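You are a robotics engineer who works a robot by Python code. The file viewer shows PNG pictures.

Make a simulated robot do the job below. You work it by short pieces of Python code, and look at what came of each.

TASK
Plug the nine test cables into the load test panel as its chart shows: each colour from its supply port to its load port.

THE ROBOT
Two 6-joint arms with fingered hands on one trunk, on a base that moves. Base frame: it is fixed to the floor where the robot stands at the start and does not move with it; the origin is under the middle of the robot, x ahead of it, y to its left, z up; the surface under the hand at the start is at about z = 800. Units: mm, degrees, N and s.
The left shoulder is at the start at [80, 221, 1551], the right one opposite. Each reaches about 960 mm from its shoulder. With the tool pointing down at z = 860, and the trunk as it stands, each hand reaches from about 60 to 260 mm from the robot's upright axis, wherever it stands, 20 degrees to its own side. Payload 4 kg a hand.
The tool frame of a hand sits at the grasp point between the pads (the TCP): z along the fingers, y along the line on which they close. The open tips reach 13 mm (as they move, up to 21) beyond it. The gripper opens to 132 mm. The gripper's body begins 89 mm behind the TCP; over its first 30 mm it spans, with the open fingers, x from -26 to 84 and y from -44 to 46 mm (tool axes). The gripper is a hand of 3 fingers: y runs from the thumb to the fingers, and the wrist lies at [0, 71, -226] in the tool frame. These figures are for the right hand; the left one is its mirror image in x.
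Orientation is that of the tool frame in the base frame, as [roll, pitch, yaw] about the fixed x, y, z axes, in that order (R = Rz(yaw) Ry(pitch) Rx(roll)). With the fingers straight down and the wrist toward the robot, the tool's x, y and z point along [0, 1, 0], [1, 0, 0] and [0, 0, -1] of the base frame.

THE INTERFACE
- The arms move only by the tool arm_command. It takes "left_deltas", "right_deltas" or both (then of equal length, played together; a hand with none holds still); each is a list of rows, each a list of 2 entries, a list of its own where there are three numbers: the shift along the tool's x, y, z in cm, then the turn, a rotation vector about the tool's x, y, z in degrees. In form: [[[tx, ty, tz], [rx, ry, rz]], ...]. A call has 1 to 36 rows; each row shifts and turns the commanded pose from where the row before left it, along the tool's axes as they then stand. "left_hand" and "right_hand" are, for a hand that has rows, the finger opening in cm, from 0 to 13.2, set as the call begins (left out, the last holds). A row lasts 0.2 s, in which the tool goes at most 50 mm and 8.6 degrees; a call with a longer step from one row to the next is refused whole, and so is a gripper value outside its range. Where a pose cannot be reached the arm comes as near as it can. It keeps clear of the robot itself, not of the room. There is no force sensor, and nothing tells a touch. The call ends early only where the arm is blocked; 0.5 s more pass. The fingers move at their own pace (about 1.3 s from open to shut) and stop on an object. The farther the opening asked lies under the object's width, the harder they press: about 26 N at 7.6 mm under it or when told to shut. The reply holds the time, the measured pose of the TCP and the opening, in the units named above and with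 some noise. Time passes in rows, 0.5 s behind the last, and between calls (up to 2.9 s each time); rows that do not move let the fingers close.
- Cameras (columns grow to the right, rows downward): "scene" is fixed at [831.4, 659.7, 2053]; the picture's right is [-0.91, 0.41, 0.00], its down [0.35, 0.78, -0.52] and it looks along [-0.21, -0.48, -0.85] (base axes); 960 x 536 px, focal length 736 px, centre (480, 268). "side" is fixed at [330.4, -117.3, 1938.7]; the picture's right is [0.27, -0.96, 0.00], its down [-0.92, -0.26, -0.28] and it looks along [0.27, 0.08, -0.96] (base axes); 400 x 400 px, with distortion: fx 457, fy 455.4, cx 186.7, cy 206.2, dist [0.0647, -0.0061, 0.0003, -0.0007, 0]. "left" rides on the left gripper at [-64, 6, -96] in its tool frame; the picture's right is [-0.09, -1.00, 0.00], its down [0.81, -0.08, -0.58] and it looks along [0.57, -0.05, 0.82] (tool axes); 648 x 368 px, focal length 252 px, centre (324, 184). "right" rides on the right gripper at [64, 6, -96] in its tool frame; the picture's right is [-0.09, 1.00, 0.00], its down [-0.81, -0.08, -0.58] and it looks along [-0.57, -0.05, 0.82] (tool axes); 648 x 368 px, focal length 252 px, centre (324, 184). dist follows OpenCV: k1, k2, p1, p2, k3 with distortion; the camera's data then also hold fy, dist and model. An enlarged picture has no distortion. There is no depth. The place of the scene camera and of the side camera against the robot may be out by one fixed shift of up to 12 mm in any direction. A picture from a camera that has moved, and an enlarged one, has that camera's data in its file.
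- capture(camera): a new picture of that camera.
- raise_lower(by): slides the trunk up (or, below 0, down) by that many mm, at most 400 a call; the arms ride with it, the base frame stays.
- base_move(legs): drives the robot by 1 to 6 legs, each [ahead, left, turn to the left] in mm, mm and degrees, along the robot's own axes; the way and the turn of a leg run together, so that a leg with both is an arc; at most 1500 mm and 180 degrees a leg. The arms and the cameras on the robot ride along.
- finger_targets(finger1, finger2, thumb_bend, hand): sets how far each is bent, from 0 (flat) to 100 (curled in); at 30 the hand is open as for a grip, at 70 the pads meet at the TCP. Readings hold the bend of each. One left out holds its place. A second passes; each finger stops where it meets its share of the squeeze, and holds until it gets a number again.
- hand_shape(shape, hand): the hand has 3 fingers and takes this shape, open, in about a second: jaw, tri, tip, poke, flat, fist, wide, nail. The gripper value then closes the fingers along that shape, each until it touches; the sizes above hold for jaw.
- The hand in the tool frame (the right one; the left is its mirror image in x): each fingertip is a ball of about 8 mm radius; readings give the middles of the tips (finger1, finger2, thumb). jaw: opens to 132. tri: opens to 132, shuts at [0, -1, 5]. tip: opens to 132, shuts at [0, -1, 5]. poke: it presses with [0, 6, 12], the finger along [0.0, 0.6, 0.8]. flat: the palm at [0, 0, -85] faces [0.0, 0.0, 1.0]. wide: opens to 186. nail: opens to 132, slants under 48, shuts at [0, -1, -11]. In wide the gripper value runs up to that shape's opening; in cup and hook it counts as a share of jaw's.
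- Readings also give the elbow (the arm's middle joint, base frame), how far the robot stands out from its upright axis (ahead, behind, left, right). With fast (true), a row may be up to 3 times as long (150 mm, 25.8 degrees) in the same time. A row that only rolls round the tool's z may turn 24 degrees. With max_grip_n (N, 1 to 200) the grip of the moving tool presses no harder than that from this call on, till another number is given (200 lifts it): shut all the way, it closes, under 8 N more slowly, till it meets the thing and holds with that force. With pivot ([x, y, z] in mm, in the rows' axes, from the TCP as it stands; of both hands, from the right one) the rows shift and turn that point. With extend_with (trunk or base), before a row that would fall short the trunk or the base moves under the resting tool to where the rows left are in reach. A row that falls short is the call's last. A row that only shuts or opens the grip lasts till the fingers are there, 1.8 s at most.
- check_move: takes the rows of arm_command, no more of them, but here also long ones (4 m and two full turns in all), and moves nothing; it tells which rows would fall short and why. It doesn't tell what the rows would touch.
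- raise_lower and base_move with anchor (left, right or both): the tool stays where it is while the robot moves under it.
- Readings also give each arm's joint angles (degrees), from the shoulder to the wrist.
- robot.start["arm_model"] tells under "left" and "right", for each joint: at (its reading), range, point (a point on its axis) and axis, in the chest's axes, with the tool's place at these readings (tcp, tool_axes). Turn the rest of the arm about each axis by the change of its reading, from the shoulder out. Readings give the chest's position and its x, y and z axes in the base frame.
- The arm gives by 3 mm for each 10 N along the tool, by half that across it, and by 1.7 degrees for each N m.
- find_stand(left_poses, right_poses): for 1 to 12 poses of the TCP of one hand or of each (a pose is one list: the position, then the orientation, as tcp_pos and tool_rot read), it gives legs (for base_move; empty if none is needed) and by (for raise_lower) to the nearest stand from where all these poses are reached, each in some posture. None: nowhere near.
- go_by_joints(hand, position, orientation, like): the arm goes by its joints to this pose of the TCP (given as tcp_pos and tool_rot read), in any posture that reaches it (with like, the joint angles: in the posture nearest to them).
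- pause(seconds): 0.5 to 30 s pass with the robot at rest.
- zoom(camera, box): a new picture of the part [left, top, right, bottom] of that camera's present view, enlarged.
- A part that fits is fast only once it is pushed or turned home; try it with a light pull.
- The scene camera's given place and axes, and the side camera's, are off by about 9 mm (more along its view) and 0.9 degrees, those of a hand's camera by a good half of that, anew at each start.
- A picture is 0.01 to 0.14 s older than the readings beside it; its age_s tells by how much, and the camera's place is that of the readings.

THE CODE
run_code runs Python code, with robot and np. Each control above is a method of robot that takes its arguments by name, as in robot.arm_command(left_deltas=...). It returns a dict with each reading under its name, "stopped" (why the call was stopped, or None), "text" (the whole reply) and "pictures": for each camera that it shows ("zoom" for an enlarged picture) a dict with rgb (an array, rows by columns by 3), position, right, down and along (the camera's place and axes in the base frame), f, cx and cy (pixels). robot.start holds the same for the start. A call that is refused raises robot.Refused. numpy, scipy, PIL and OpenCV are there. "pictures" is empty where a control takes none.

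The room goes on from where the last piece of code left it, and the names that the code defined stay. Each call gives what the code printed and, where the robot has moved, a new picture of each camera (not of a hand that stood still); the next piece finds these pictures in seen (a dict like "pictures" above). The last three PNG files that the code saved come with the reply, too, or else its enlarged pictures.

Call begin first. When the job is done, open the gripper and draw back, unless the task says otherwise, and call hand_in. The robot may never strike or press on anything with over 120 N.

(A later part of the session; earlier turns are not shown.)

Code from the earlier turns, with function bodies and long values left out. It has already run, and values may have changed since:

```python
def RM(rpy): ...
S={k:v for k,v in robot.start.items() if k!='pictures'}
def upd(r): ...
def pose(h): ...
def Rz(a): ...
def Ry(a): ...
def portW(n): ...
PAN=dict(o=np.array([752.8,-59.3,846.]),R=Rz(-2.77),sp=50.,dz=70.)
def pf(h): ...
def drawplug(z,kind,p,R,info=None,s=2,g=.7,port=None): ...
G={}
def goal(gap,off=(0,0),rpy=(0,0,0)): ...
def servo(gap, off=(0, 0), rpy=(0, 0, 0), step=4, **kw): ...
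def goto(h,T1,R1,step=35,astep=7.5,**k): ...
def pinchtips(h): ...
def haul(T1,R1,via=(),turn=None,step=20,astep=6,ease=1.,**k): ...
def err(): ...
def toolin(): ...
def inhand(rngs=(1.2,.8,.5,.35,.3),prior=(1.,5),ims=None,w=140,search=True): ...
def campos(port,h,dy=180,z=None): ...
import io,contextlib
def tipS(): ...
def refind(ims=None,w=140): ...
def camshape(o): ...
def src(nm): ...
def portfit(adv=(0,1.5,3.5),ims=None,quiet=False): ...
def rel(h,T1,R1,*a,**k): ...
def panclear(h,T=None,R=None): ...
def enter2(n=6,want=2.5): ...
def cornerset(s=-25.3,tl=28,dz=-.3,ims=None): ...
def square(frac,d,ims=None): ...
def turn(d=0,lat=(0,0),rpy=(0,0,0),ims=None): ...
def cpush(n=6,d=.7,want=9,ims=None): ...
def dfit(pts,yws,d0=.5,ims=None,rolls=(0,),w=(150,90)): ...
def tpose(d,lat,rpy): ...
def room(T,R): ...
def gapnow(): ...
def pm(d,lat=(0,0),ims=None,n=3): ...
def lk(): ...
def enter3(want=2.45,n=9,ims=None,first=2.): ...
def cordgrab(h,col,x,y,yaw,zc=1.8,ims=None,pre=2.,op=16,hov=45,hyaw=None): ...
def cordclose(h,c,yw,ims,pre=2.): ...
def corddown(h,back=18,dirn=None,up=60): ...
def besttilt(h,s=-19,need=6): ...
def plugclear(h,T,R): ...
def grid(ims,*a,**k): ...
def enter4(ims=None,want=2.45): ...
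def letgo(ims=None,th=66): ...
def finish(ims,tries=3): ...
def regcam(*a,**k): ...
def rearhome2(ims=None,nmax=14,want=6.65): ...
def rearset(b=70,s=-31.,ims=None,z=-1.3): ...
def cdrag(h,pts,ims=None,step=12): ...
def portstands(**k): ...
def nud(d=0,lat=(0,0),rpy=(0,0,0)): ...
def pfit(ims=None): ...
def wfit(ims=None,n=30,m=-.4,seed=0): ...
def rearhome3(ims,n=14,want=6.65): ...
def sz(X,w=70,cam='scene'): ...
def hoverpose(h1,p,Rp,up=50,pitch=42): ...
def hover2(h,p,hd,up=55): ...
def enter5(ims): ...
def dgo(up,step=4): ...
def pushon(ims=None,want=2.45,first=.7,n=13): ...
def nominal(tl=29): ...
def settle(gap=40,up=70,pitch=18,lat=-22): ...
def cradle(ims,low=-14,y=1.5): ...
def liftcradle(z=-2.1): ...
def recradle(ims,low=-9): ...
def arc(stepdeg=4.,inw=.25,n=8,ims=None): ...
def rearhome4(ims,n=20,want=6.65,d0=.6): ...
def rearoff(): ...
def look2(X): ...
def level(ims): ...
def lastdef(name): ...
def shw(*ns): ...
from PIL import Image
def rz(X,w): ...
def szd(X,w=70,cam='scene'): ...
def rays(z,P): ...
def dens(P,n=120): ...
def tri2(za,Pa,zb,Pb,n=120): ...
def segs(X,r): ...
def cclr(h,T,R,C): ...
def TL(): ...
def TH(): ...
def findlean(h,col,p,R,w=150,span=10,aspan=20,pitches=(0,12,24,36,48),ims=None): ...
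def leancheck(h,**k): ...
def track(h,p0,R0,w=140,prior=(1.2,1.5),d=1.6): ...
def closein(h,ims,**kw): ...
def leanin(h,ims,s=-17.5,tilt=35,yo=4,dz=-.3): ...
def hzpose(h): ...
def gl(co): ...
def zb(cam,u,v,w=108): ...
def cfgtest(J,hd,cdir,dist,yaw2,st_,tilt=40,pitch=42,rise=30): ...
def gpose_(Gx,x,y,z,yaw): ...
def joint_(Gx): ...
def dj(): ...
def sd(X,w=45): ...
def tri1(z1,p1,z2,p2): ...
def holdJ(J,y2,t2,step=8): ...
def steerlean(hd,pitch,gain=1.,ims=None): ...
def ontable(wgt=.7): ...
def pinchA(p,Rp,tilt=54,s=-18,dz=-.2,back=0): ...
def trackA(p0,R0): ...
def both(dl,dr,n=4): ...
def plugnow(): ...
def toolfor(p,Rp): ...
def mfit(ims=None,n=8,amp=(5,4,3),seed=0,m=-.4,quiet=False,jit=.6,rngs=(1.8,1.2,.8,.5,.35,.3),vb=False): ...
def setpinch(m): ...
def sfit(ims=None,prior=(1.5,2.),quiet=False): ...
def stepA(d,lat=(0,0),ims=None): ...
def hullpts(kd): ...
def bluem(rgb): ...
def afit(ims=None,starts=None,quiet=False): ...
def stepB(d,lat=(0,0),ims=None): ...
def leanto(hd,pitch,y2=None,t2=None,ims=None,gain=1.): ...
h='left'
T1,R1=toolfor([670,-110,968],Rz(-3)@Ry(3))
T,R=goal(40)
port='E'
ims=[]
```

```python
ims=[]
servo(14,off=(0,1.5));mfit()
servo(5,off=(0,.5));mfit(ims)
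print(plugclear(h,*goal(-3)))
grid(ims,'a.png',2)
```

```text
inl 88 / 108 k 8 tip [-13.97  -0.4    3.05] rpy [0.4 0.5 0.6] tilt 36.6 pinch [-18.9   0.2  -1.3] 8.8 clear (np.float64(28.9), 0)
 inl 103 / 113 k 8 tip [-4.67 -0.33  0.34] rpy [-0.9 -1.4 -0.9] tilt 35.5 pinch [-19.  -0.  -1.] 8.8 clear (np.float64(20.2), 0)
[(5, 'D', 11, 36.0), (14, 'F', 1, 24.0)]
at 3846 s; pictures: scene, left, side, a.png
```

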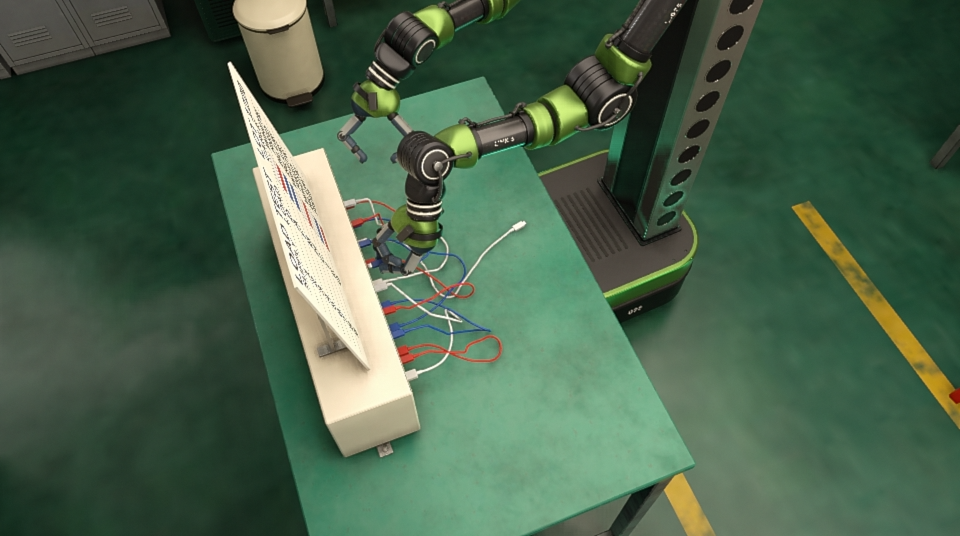

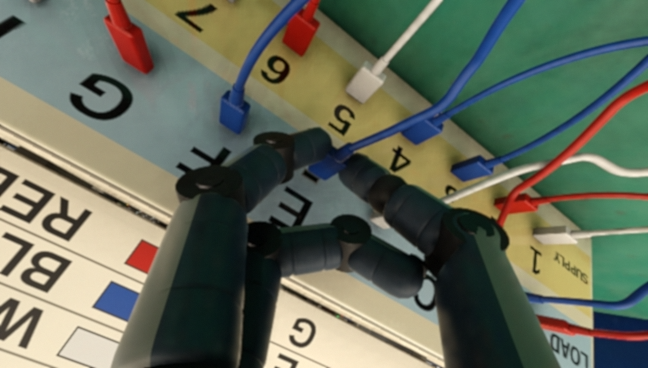

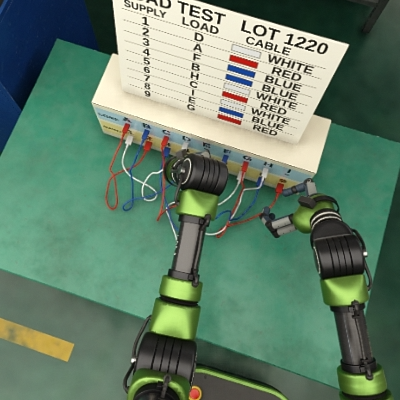

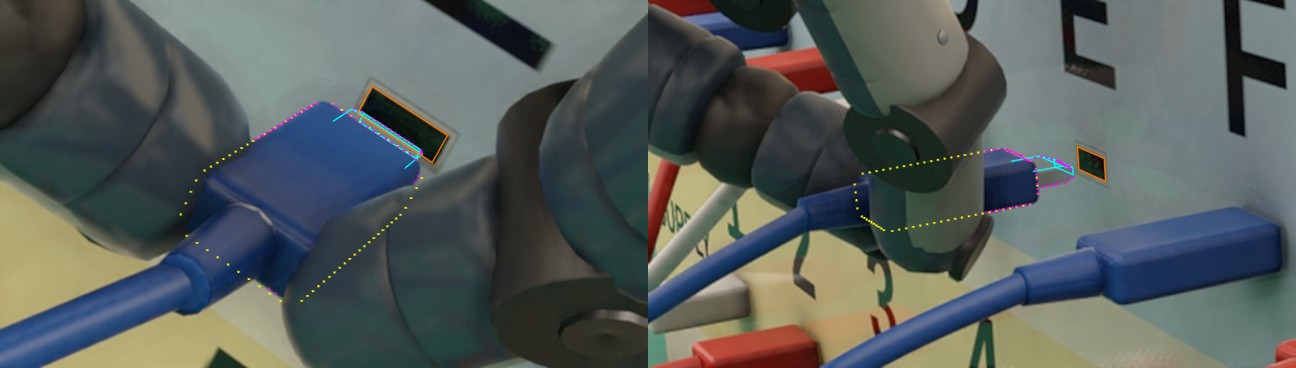

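```python
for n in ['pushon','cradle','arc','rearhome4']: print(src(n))
ims=[]
ok=enter5(ims);print(ok)
grid(ims[-4:],'a.png',2)
```

```text
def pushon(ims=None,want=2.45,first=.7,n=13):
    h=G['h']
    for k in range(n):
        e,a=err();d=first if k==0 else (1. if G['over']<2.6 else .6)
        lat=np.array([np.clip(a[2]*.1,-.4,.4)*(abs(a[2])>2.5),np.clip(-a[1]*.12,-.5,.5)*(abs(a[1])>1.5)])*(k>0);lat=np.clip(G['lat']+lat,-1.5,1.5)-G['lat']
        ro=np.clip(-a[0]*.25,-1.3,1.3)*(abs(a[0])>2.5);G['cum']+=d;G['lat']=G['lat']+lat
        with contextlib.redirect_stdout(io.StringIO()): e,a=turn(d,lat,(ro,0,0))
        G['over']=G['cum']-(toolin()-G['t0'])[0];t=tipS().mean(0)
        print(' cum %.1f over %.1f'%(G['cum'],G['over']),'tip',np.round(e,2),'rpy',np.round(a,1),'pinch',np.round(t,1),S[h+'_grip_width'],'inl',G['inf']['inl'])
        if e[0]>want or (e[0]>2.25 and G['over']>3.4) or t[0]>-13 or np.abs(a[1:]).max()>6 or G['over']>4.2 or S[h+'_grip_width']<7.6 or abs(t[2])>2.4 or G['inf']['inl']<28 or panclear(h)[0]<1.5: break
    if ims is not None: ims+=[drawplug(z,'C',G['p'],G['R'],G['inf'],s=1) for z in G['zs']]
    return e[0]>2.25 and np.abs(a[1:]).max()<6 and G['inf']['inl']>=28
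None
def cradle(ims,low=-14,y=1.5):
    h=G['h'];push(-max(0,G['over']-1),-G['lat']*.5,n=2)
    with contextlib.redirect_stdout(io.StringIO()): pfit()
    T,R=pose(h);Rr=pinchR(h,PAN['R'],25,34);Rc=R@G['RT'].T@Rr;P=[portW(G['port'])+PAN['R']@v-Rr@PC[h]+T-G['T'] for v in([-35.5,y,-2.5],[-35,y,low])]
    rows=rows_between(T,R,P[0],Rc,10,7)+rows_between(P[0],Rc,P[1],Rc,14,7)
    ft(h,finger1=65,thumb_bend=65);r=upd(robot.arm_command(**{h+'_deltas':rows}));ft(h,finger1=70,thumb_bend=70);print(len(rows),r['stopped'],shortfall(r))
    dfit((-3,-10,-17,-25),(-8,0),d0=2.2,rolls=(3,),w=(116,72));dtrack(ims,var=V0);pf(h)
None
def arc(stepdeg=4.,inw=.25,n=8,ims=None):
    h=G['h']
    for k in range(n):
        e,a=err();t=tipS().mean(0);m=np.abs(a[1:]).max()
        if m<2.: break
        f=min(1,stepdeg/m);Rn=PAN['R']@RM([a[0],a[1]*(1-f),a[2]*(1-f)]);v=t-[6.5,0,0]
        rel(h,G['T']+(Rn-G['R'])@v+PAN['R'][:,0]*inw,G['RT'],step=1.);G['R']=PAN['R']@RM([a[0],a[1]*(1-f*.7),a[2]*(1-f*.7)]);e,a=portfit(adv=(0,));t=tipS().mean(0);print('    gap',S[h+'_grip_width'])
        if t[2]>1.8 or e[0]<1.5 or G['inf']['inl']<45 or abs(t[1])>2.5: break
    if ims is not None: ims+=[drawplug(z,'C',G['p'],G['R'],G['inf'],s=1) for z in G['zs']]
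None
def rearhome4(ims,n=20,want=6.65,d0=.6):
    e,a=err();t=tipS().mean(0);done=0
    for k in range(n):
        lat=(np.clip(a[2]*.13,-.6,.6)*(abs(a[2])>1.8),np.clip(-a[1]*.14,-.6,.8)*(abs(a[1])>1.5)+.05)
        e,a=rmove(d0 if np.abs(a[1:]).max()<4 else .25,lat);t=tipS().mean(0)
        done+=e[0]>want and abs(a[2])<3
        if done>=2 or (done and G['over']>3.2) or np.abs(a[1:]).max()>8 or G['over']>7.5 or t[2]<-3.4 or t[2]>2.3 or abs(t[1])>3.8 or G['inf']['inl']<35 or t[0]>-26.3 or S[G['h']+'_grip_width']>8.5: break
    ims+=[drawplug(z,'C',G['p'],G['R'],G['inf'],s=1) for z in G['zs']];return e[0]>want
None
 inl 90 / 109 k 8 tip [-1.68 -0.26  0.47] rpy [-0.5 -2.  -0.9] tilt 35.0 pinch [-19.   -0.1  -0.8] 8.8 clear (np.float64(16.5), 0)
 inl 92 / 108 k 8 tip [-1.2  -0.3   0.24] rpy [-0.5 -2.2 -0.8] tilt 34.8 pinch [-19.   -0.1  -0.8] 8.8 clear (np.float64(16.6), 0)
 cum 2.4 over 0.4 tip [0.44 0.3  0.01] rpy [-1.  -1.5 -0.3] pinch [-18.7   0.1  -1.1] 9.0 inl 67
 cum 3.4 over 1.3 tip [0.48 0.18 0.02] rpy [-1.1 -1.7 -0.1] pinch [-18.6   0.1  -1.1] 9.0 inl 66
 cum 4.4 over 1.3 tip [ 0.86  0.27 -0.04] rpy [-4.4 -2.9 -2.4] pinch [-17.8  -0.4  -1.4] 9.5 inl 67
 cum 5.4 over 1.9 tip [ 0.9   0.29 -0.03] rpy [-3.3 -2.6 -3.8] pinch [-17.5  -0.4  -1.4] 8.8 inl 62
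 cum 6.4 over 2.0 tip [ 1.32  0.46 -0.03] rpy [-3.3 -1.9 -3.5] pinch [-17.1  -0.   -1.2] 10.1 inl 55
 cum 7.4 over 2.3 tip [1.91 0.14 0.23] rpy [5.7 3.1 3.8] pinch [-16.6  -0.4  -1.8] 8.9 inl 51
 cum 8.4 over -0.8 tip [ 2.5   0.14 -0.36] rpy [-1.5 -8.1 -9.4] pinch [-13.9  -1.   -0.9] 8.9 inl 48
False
at 3854 s; pictures: scene, left, side, a.png
```

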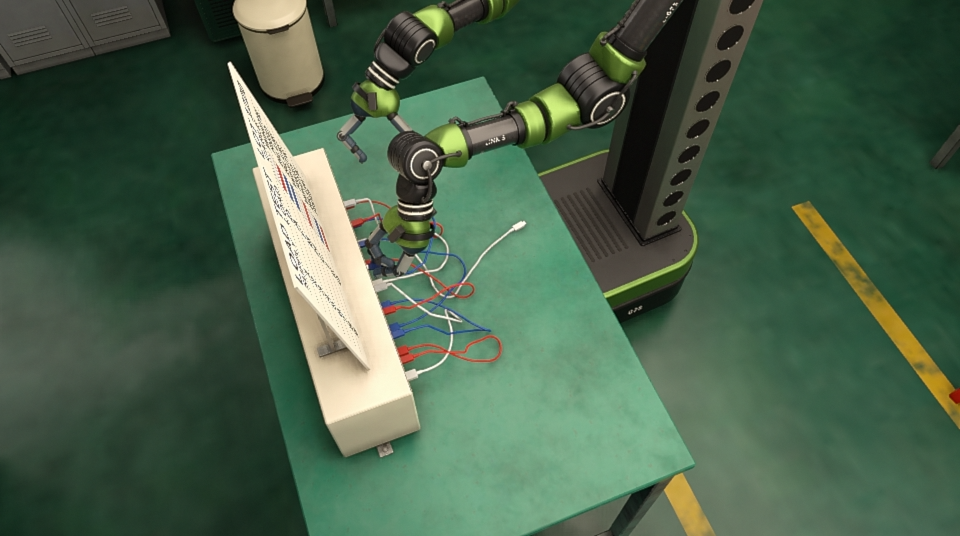

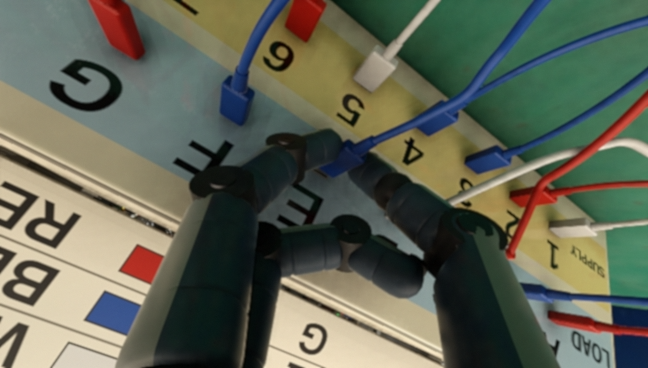

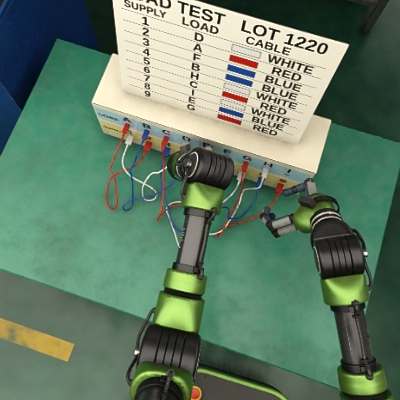

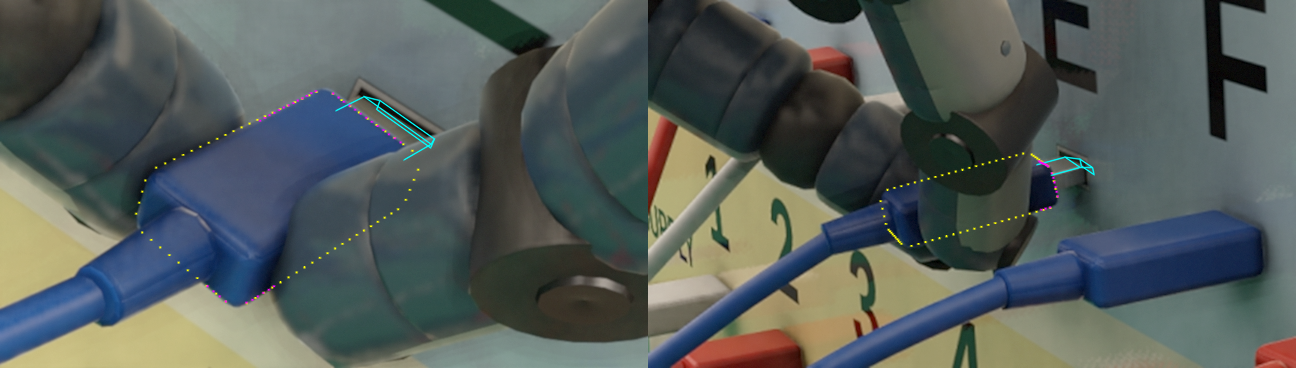

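```python
ims=[]
mfit(ims,n=12,amp=(6,6,6))
print(panclear(h),S['left_grip_width'])
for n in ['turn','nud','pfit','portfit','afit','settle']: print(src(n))
grid(ims,'a.png',2)
```

```text
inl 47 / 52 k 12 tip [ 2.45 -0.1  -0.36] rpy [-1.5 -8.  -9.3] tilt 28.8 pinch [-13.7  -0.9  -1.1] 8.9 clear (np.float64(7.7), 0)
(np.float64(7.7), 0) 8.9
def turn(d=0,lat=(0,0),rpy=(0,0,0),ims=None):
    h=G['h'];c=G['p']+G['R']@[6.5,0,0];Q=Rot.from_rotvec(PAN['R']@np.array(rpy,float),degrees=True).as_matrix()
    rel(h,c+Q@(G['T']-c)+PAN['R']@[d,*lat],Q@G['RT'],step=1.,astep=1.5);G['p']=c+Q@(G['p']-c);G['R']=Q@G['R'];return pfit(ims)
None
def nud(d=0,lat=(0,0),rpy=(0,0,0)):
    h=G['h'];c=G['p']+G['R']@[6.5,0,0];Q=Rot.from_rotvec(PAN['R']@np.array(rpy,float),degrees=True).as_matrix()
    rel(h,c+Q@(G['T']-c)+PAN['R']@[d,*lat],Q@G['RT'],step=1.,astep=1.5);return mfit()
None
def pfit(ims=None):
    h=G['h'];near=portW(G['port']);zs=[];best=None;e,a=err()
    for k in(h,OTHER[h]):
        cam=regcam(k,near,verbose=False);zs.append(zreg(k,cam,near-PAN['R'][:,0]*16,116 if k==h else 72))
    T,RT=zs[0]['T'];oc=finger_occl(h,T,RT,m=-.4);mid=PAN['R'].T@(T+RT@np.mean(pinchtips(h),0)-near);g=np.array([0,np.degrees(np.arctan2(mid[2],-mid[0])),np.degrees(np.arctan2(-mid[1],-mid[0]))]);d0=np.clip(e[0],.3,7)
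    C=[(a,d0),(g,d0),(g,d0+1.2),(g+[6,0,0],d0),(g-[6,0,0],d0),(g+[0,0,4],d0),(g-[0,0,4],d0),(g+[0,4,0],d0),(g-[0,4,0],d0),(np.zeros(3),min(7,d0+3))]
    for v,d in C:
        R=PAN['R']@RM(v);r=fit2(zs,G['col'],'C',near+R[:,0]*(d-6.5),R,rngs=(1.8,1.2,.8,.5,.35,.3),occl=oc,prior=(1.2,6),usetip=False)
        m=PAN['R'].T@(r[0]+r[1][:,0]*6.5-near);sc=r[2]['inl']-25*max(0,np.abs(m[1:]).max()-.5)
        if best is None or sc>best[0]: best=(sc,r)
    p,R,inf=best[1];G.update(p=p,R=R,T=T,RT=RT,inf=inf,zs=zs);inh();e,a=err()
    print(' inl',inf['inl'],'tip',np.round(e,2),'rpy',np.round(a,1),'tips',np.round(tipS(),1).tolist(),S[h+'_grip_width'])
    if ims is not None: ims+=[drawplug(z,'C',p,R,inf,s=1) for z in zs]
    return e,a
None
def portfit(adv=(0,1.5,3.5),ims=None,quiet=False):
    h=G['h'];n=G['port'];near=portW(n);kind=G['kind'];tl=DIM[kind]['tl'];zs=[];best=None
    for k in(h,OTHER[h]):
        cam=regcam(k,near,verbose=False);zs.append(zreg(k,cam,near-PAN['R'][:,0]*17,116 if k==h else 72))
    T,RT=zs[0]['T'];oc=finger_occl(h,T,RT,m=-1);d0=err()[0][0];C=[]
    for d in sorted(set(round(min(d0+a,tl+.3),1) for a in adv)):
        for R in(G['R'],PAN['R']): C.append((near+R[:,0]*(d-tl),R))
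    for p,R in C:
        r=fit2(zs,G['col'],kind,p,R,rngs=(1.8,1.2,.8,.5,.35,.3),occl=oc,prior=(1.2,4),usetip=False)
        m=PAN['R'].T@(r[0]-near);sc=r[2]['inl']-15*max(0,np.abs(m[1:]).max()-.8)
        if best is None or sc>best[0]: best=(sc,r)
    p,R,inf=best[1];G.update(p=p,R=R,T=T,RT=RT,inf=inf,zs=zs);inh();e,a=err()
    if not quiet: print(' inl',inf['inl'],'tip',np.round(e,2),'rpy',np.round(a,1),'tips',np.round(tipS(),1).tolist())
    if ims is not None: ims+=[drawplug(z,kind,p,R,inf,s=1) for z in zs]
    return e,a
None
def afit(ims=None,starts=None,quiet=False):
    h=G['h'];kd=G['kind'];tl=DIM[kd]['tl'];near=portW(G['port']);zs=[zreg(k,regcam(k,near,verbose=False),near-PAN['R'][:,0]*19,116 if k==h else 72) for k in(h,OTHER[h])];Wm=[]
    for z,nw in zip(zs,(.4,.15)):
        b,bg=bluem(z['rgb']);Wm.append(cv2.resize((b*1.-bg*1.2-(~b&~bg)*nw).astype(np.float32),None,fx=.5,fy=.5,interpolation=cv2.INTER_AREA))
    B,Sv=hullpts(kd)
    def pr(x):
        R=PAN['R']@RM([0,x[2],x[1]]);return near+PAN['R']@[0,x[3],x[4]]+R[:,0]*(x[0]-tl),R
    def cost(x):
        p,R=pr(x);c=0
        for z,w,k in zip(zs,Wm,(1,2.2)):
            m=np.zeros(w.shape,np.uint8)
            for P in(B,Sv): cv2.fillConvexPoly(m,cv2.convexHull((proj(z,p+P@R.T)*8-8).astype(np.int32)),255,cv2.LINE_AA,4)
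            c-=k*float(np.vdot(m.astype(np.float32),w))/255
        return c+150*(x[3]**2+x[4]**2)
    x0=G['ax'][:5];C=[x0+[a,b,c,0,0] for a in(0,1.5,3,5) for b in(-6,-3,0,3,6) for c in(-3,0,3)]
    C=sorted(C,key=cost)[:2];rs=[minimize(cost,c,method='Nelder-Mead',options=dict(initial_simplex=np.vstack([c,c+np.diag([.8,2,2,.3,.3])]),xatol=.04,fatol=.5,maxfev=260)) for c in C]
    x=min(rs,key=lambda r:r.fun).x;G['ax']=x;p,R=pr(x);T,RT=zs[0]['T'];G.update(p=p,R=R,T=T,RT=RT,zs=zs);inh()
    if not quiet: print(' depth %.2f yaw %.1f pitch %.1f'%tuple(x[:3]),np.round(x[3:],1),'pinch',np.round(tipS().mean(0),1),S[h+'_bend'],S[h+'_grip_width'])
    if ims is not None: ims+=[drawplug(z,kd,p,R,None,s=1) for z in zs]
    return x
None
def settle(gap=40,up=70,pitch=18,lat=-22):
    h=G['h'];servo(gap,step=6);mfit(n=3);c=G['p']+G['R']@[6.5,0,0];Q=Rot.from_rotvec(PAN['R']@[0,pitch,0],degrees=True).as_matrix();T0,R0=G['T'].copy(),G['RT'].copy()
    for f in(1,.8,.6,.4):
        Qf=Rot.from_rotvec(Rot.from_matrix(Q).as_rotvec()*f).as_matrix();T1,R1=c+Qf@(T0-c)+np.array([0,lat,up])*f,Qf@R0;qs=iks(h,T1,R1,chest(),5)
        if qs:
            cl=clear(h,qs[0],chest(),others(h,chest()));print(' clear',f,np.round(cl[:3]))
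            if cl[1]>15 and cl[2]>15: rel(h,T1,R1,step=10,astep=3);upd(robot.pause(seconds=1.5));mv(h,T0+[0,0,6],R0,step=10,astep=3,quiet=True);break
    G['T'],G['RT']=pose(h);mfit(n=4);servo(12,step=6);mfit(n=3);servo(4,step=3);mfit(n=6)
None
at 3854 s; pictures: a.png
```

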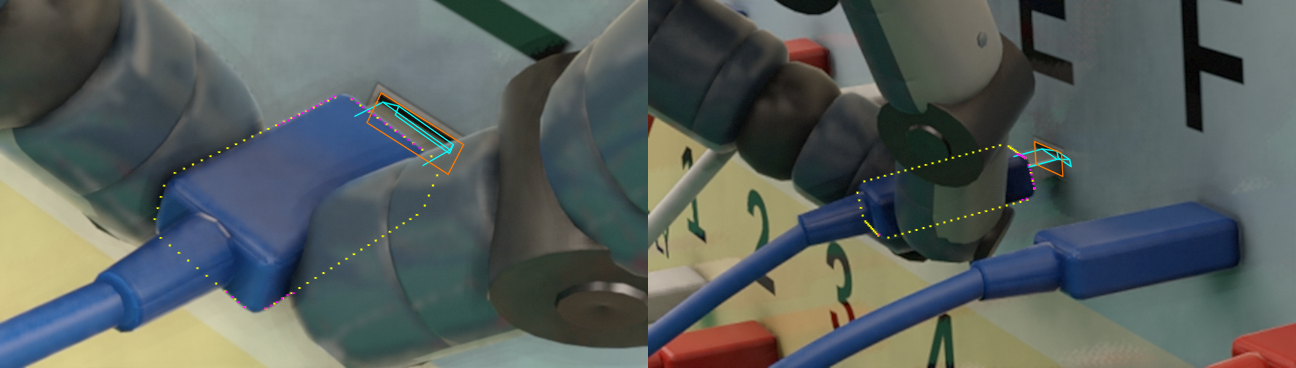

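```python
ims=[]
for k in range(4):
    e,a=err();t=tipS().mean(0);m=np.abs(a[1:]).max()
    if m<2.: break
    f=min(1,3.5/m);Rn=PAN['R']@RM([a[0],a[1]*(1-f),a[2]*(1-f)]);v=t-[6.5,0,0]
    rel(h,G['T']+(Rn-G['R'])@v+PAN['R'][:,0]*.1,G['RT'],step=1.)
    G['R']=PAN['R']@RM([a[0],a[1]*(1-f*.7),a[2]*(1-f*.7)]);e,a=portfit(adv=(0,));print('   gap',S['left_grip_width'])
    if e[0]<1.6 or G['inf']['inl']<35 or tipS().mean(0)[2]>1.8: break
mfit(ims,n=8)
grid(ims,'a.png',2)
```

```text
inl 26 tip [3.83 0.78 1.29] rpy [ 3.3 -6.9 -1.9] tips [[-14.1, -15.8, 1.8], [-15.1, 7.5, 2.3]]
   gap 8.3
 inl 27 / 36 k 8 tip [3.94 0.6  2.06] rpy [  2.8 -12.2  -3.1] tilt 24.6 pinch [-14.5  -4.6   3.3] 8.3 clear (np.float64(6.2), 0)
at 3855 s; pictures: scene, side, a.png
```

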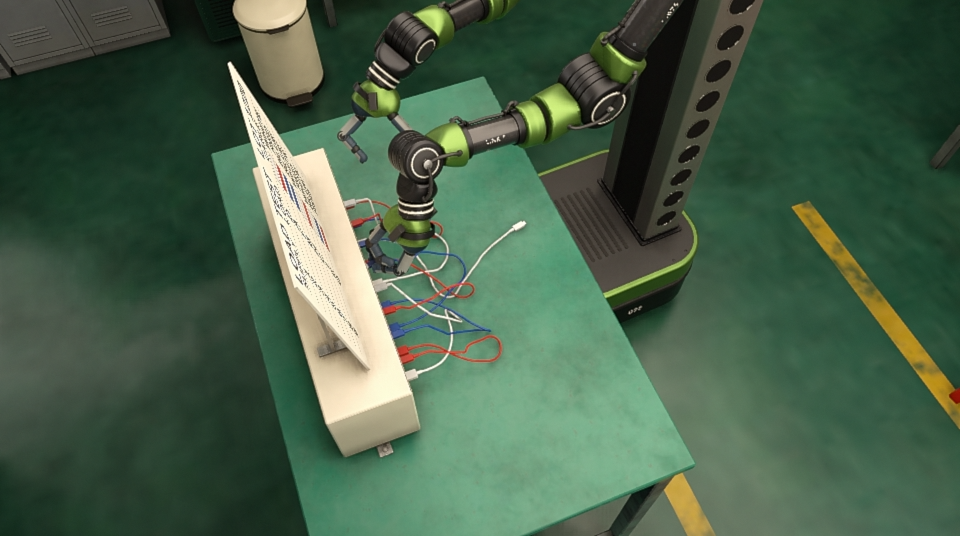

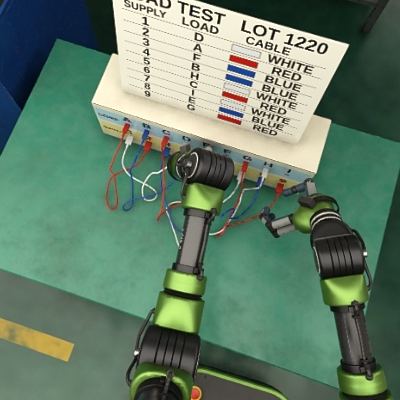

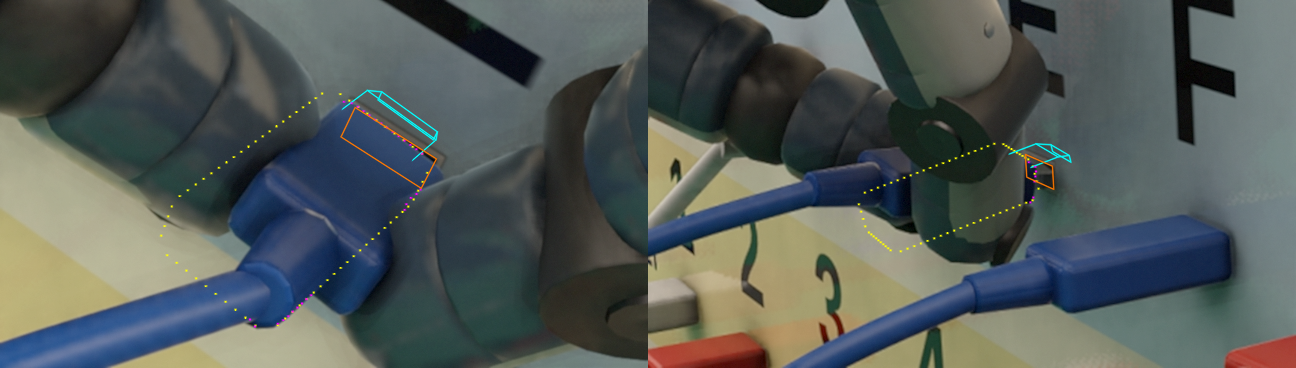

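```python
ims=[]
G['ax']=np.array([2.,3,6,0,0]);afit(ims)
e,a=portfit(adv=(0,),ims=ims)
grid(ims,'a.png',2)
```

```text
depth 2.06 yaw 7.4 pitch 6.5 [-0.1  0.1] pinch [-13.2  -0.6  -1.5] [67.0, 100.0, 75.0] 8.3
 inl 34 tip [ 2.08 -0.33  0.08] rpy [7.5 6.2 6.6] tips [[-14.1, -12.2, -1.0], [-12.1, 11.1, -2.1]]
at 3855 s; pictures: a.png
```

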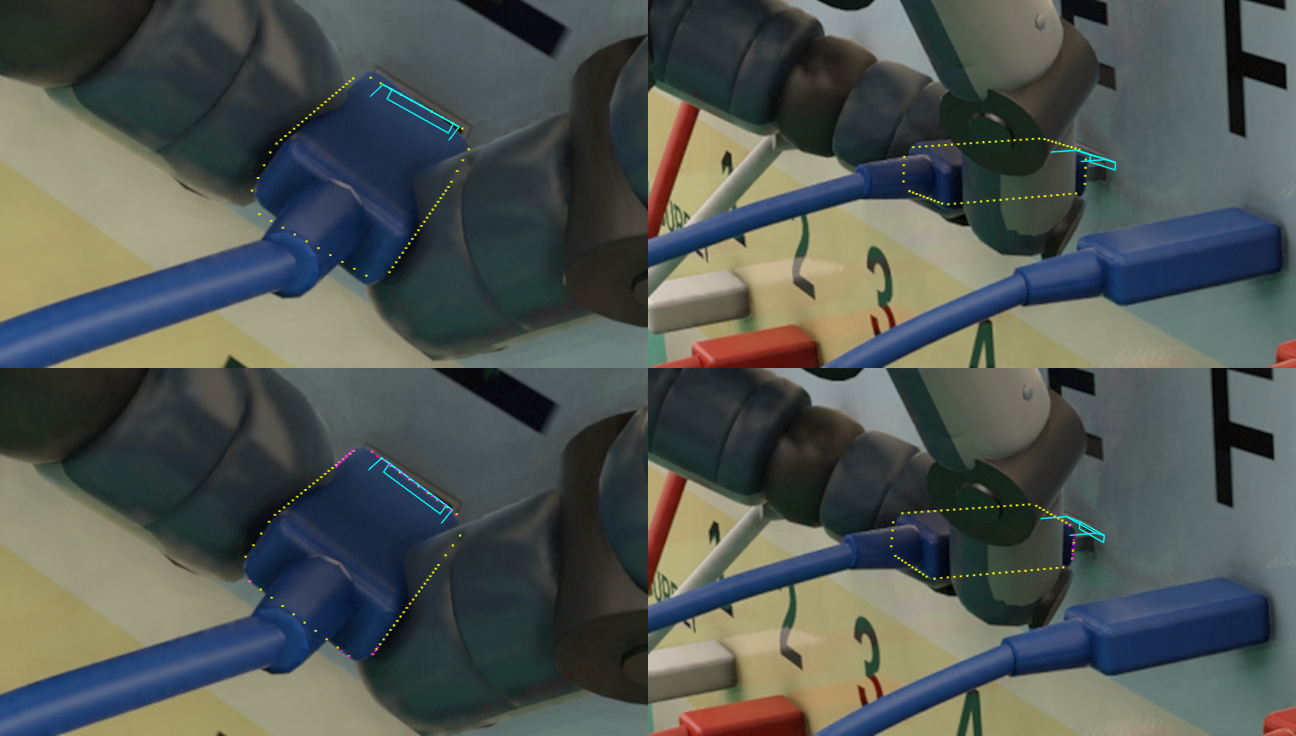

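```python
ims=[]
def mid_():
    return PAN['R'].T@(G['T']+G['RT']@np.mean(pinchtips(h),0)-portW(G['port']))
print('mid',mid_())
rel(h,G['T']+PAN['R']@[-1.,1.0,-.2],G['RT'],step=.7)
G['ax']=np.array([1.,3,3,0,0]);afit();e,a=portfit(adv=(0,),ims=ims);print('mid',mid_())
grid(ims,'a.png',2)
```

```text
mid [-17.43  -2.99   0.61]
 depth 3.08 yaw 5.6 pitch 2.3 [-0.3  0.1] pinch [-14.9  -1.2   0.4] [66.0, 100.0, 69.0] 9.2
 inl 29 tip [ 2.48  0.22 -0.31] rpy [-1.1  1.8 -1. ] tips [[-12.1, -16.7, -1.1], [-15.0, 8.3, 2.9]]
mid [-17.59  -3.6    1.3 ]
at 3857 s; pictures: scene, side, a.png
```

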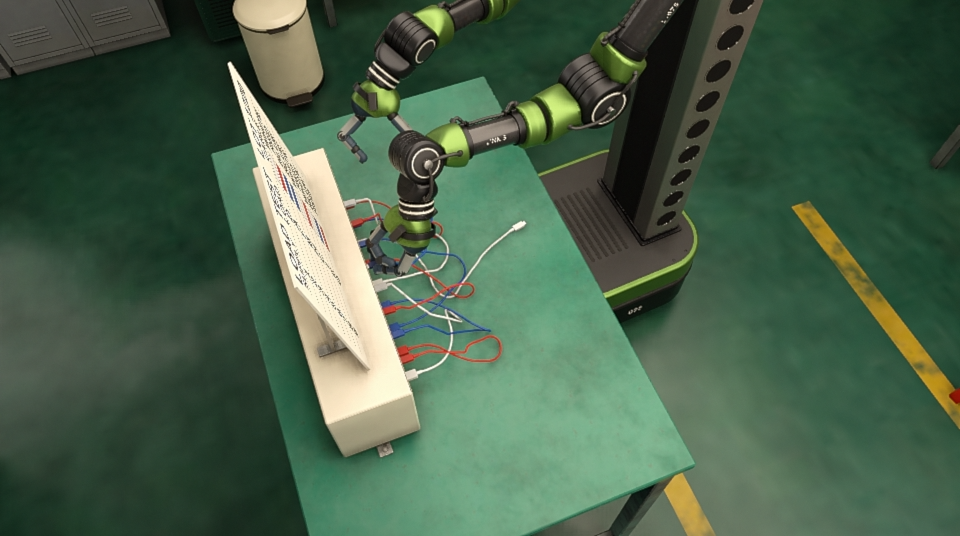

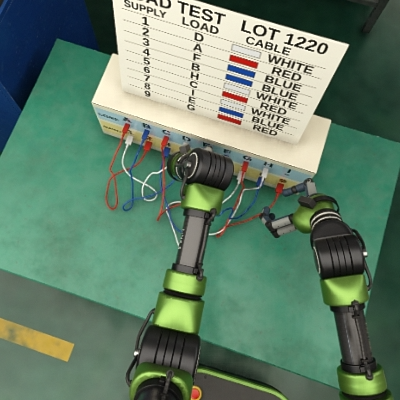

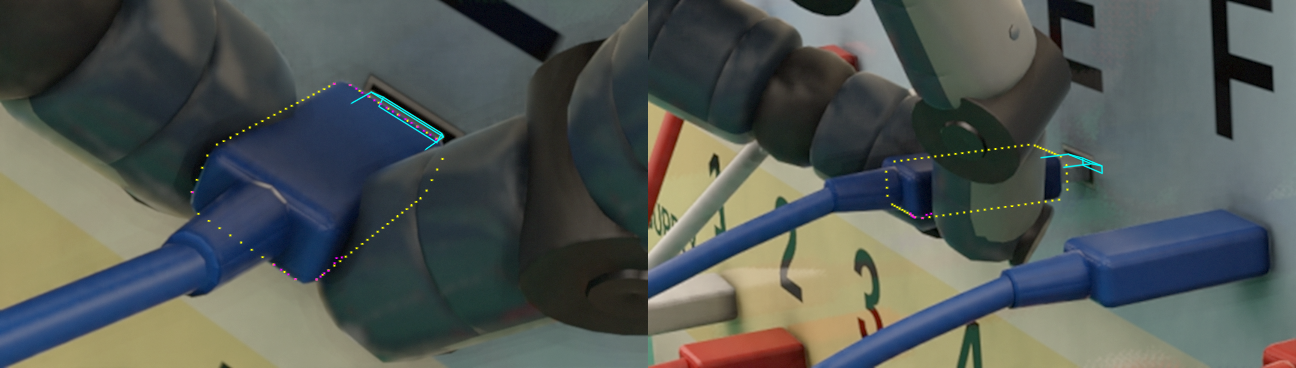

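```python
ims=[]
for k in range(3):
    upd(robot.pause(seconds=.5));print(S['left_bend'],S['left_grip_width'],np.round(pose('left')[0],1),S['left_fingertips'])
    e,a=portfit(adv=(0,),ims=ims if k!=1 else None);print('mid',mid_())
grid(ims,'a.png',2)
```

```text
[68.0, 100.0, 69.0] 8.0 [736.2 -52.1 922.7] [[-11.6, 10.5, 6.8], [12.1, -22.0, -44.0], [-0.1, -10.3, 3.0]]
 inl 44 tip [ 1.29  0.09 -0.14] rpy [1.9 3.4 0.5] tips [[-12.9, -12.0, -1.7], [-13.6, 12.0, -1.3]]
mid [-18.48  -0.05  -0.46]
[68.0, 100.0, 69.0] 8.0 [736.2 -52.2 922.8] [[-11.6, 10.5, 6.8], [12.1, -22.0, -44.0], [-0.1, -10.3, 3.0]]
 inl 40 tip [ 1.28  0.05 -0.13] rpy [2.  3.6 0.5] tips [[-12.8, -12.0, -1.7], [-13.5, 12.0, -1.3]]
mid [-18.45  -0.06  -0.39]
[68.0, 100.0, 69.0] 8.0 [736.2 -52.2 922.8] [[-11.6, 10.5, 6.8], [12.1, -22.0, -44.0], [-0.1, -10.3, 3.0]]
 inl 45 tip [ 1.26  0.14 -0.11] rpy [2.2 3.7 0.7] tips [[-12.8, -12.0, -1.7], [-13.5, 12.0, -1.4]]
mid [-18.45  -0.06  -0.38]
at 3859 s; pictures: scene, side, a.png
```

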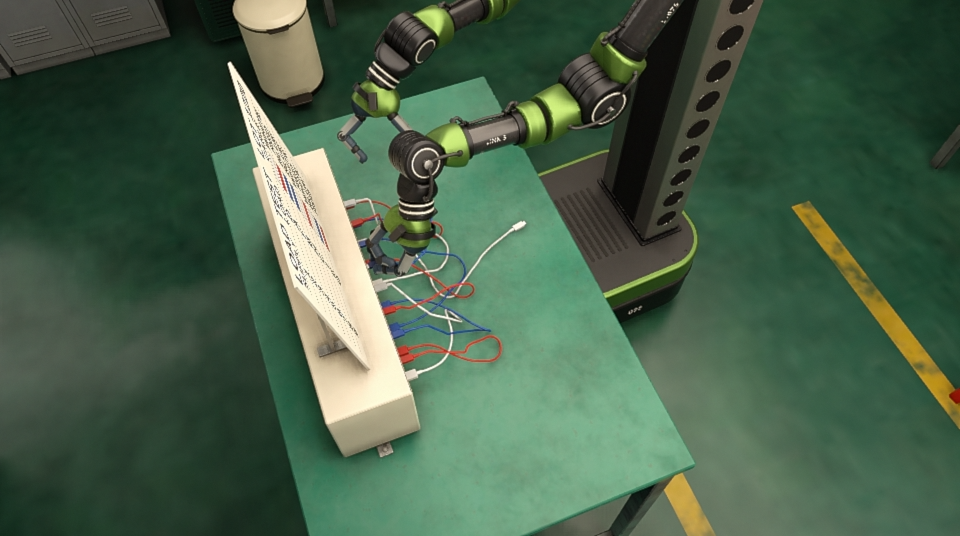

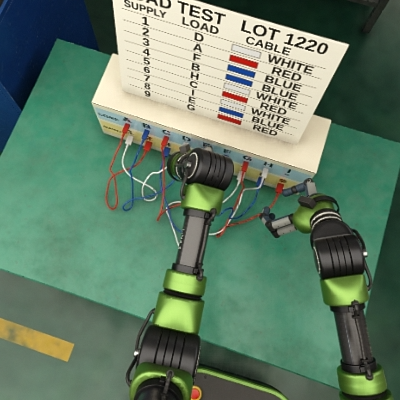

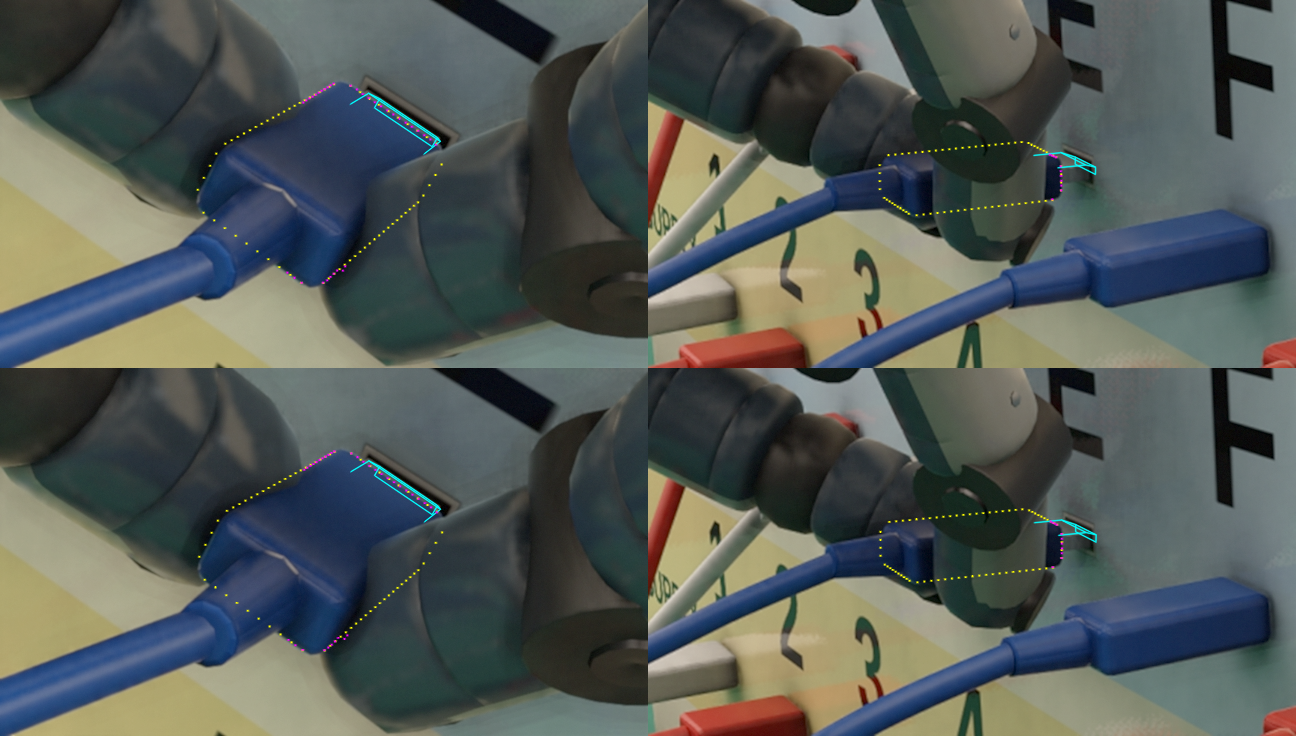

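```python
ims=[]
G['t0']=toolin();G['cum']=0;G['lat']=np.zeros(2);G['over']=0
def step_(d,y=0,z=0,ims=None):
    G['cum']+=d;rel(h,G['T']+PAN['R']@[d,y,z],G['RT'],step=.7);upd(robot.pause(seconds=.5))
    with contextlib.redirect_stdout(io.StringIO()): e,a=pfit(ims)
    G['over']=G['cum']-(toolin()-G['t0'])[0]
    print(' cum %.1f over %.1f'%(G['cum'],G['over']),'tip',np.round(e,2),'rpy',np.round(a,1),'pinch',np.round(tipS().mean(0),1),'mid',np.round(mid_(),1),S['left_bend'],S['left_grip_width'],'inl',G['inf']['inl'])
    return e,a
e,a=step_(.5,0,-1.2)
for k in range(3):
    t=tipS().mean(0)
    if e[0]>2.35 or np.abs(a[1:]).max()>6 or abs(t[2])>2.3 or S['left_grip_width']<7.4: break
    e,a=step_(.6,np.clip(a[2]*.08,-.3,.3),0)
ims+=[drawplug(z,'C',G['p'],G['R'],G['inf'],s=1) for z in G['zs']]
grid(ims,'a.png',2)
```

```text
cum 0.5 over 0.3 tip [ 1.14 -0.09 -0.16] rpy [2.1 1.2 0.8] pinch [-12.8   0.1  -1.7] mid [-18.2  -0.3  -1.5] [68.0, 100.0, 69.0] 8.0 inl 40
 cum 1.1 over 0.8 tip [ 1.13 -0.1  -0.14] rpy [2.2 1.2 0.9] pinch [-12.8   0.   -1.7] mid [-18.2  -0.3  -1.4] [68.0, 100.0, 69.0] 8.0 inl 39
 cum 1.7 over 1.5 tip [ 1.16 -0.21 -0.11] rpy [ 0.6 -0.1  0.2] pinch [-12.    0.1  -1.7] mid [-17.4  -0.1  -1.8] [68.0, 100.0, 70.0] 7.8 inl 38
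 cum 2.3 over 2.2 tip [ 1.23 -0.12 -0.05] rpy [ 1.2 -0.9  0.8] pinch [-12.2  -0.2  -1.2] mid [-17.4  -0.5  -1.5] [68.0, 100.0, 70.0] 7.8 inl 37
at 3863 s; pictures: scene, side, a.png
```

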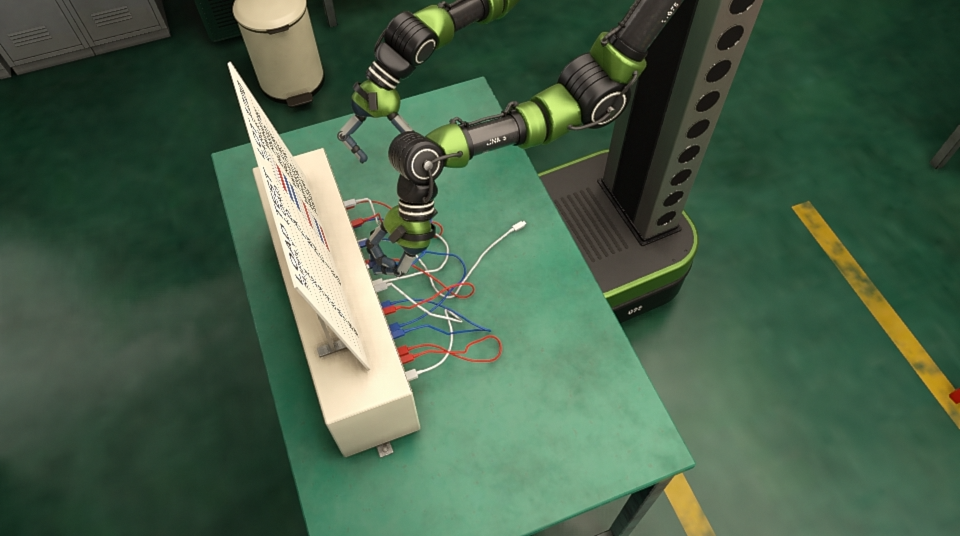

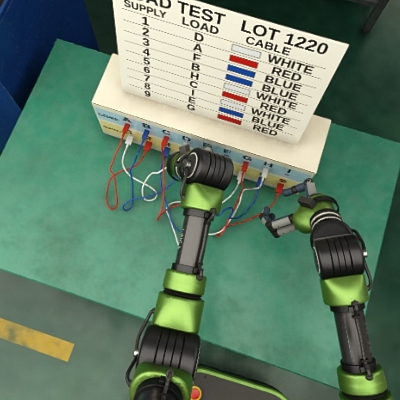

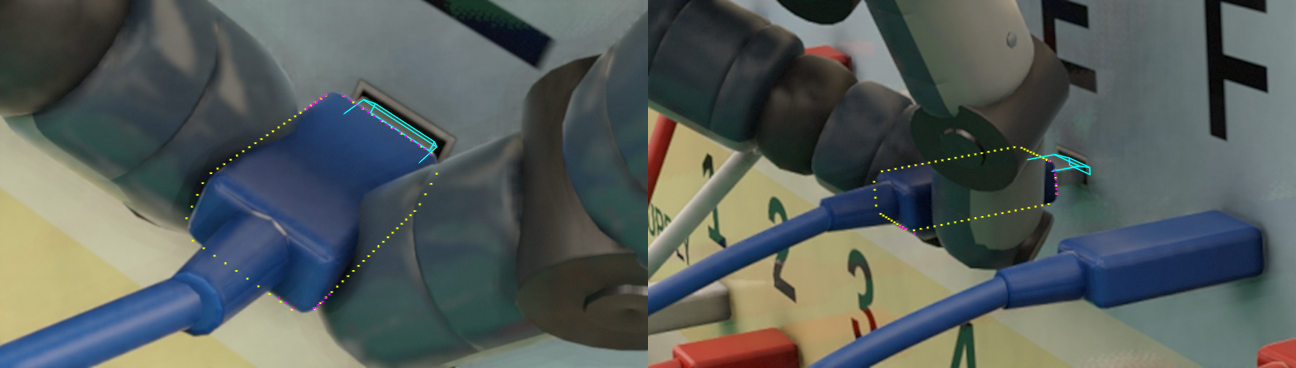

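```python
ims=[]
for d,y in((.3,.8),(.3,-1.4),(.3,1.2),(.3,-1.0)):
    e,a=step_(d,y,0)
    t=tipS().mean(0)
    if e[0]>2.3 or np.abs(a[1:]).max()>7 or abs(t[2])>2.3 or S['left_grip_width']<7.3 or t[0]>-10.3: break
print(panclear(h))
ims+=[drawplug(z,'C',G['p'],G['R'],G['inf'],s=1) for z in G['zs']]
grid(ims,'a.png',2)
```

```text
cum 2.6 over 2.3 tip [ 1.33  0.03 -0.29] rpy [ 1.7 -2.  -0.3] pinch [-12.1  -0.1  -1.3] mid [-17.2   0.   -2.2] [68.0, 100.0, 70.0] 7.6 inl 39
 cum 2.9 over 2.3 tip [ 1.37  0.05 -0.26] rpy [ 1.5 -1.7  0.6] pinch [-11.9  -0.2  -1.2] mid [-17.   -0.3  -2. ] [68.0, 100.0, 70.0] 7.7 inl 34
 cum 3.2 over 2.6 tip [ 1.38 -0.02 -0.23] rpy [ 1.5 -1.7  0.6] pinch [-11.9  -0.2  -1.2] mid [-17.   -0.4  -2. ] [68.0, 100.0, 70.0] 7.7 inl 35
 cum 3.5 over 2.8 tip [ 1.47  0.02 -0.24] rpy [ 1.5 -1.4  1.3] pinch [-11.9  -0.3  -1.2] mid [-16.8  -0.6  -1.9] [68.0, 100.0, 70.0] 7.7 inl 33
(np.float64(7.0), 0)
at 3867 s; pictures: scene, side, a.png
```

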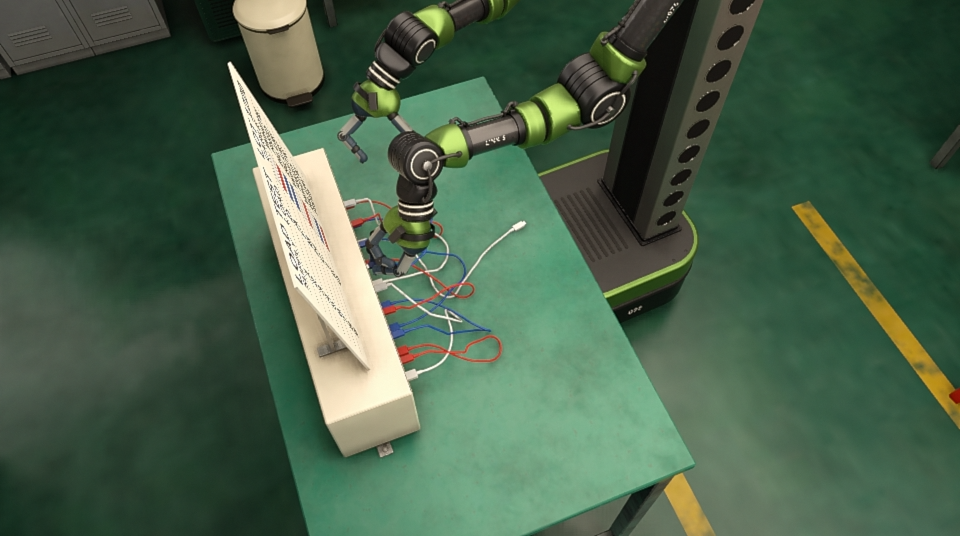

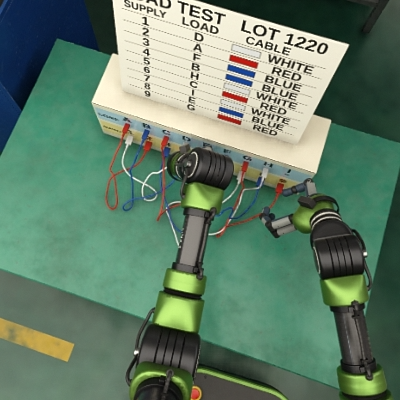

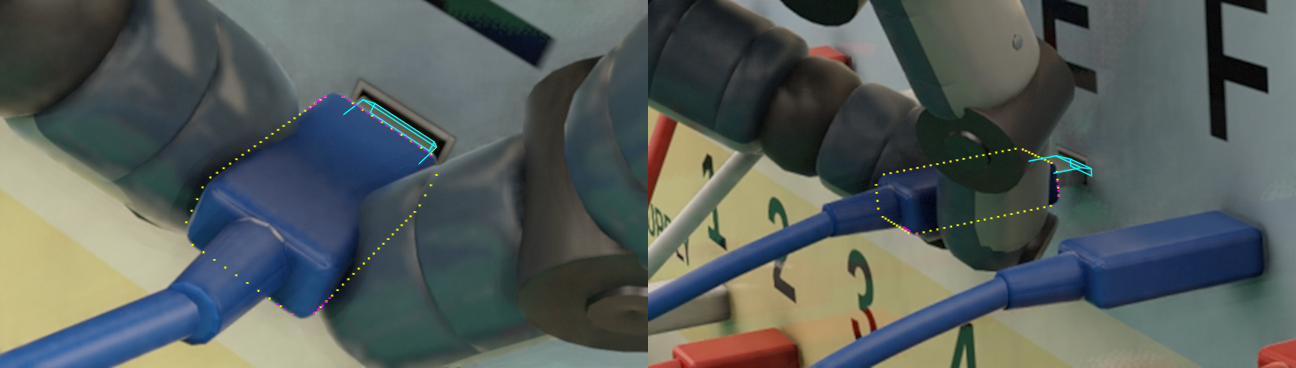

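```python
ims=[]
for k in range(5):
    e,a=err()
    e,a=step_(.55,np.clip(a[2]*.15,-.3,.3),0)
    t=tipS().mean(0)
    if e[0]>2.4 or np.abs(a[1:]).max()>6 or abs(t[2])>2.3 or S['left_grip_width']<7.2 or t[0]>-10. or G['over']>4.6: break
print(panclear(h))
ims+=[drawplug(z,'C',G['p'],G['R'],G['inf'],s=1) for z in G['zs']]
grid(ims,'a.png',2)
```

```text
cum 4.0 over 3.3 tip [ 1.49  0.01 -0.3 ] rpy [ 1.8 -1.1  1.3] pinch [-11.8  -0.3  -1.2] mid [-16.8  -0.6  -1.9] [68.0, 100.0, 70.0] 7.7 inl 33
 cum 4.6 over 3.5 tip [ 2.04  0.06 -0.42] rpy [ 1.3 -3.6  0.2] pinch [-12.1  -0.3  -1. ] mid [-16.5  -0.3  -2.6] [68.0, 100.0, 70.0] 7.7 inl 33
 cum 5.1 over 3.0 tip [ 2.89  0.02 -0.42] rpy [ 1.5 -2.9 -0.1] pinch [-11.9  -0.3  -0.9] mid [-15.5  -0.3  -2.3] [68.0, 100.0, 70.0] 7.7 inl 32
(np.float64(5.3), 0)
at 3870 s; pictures: scene, side, a.png
```

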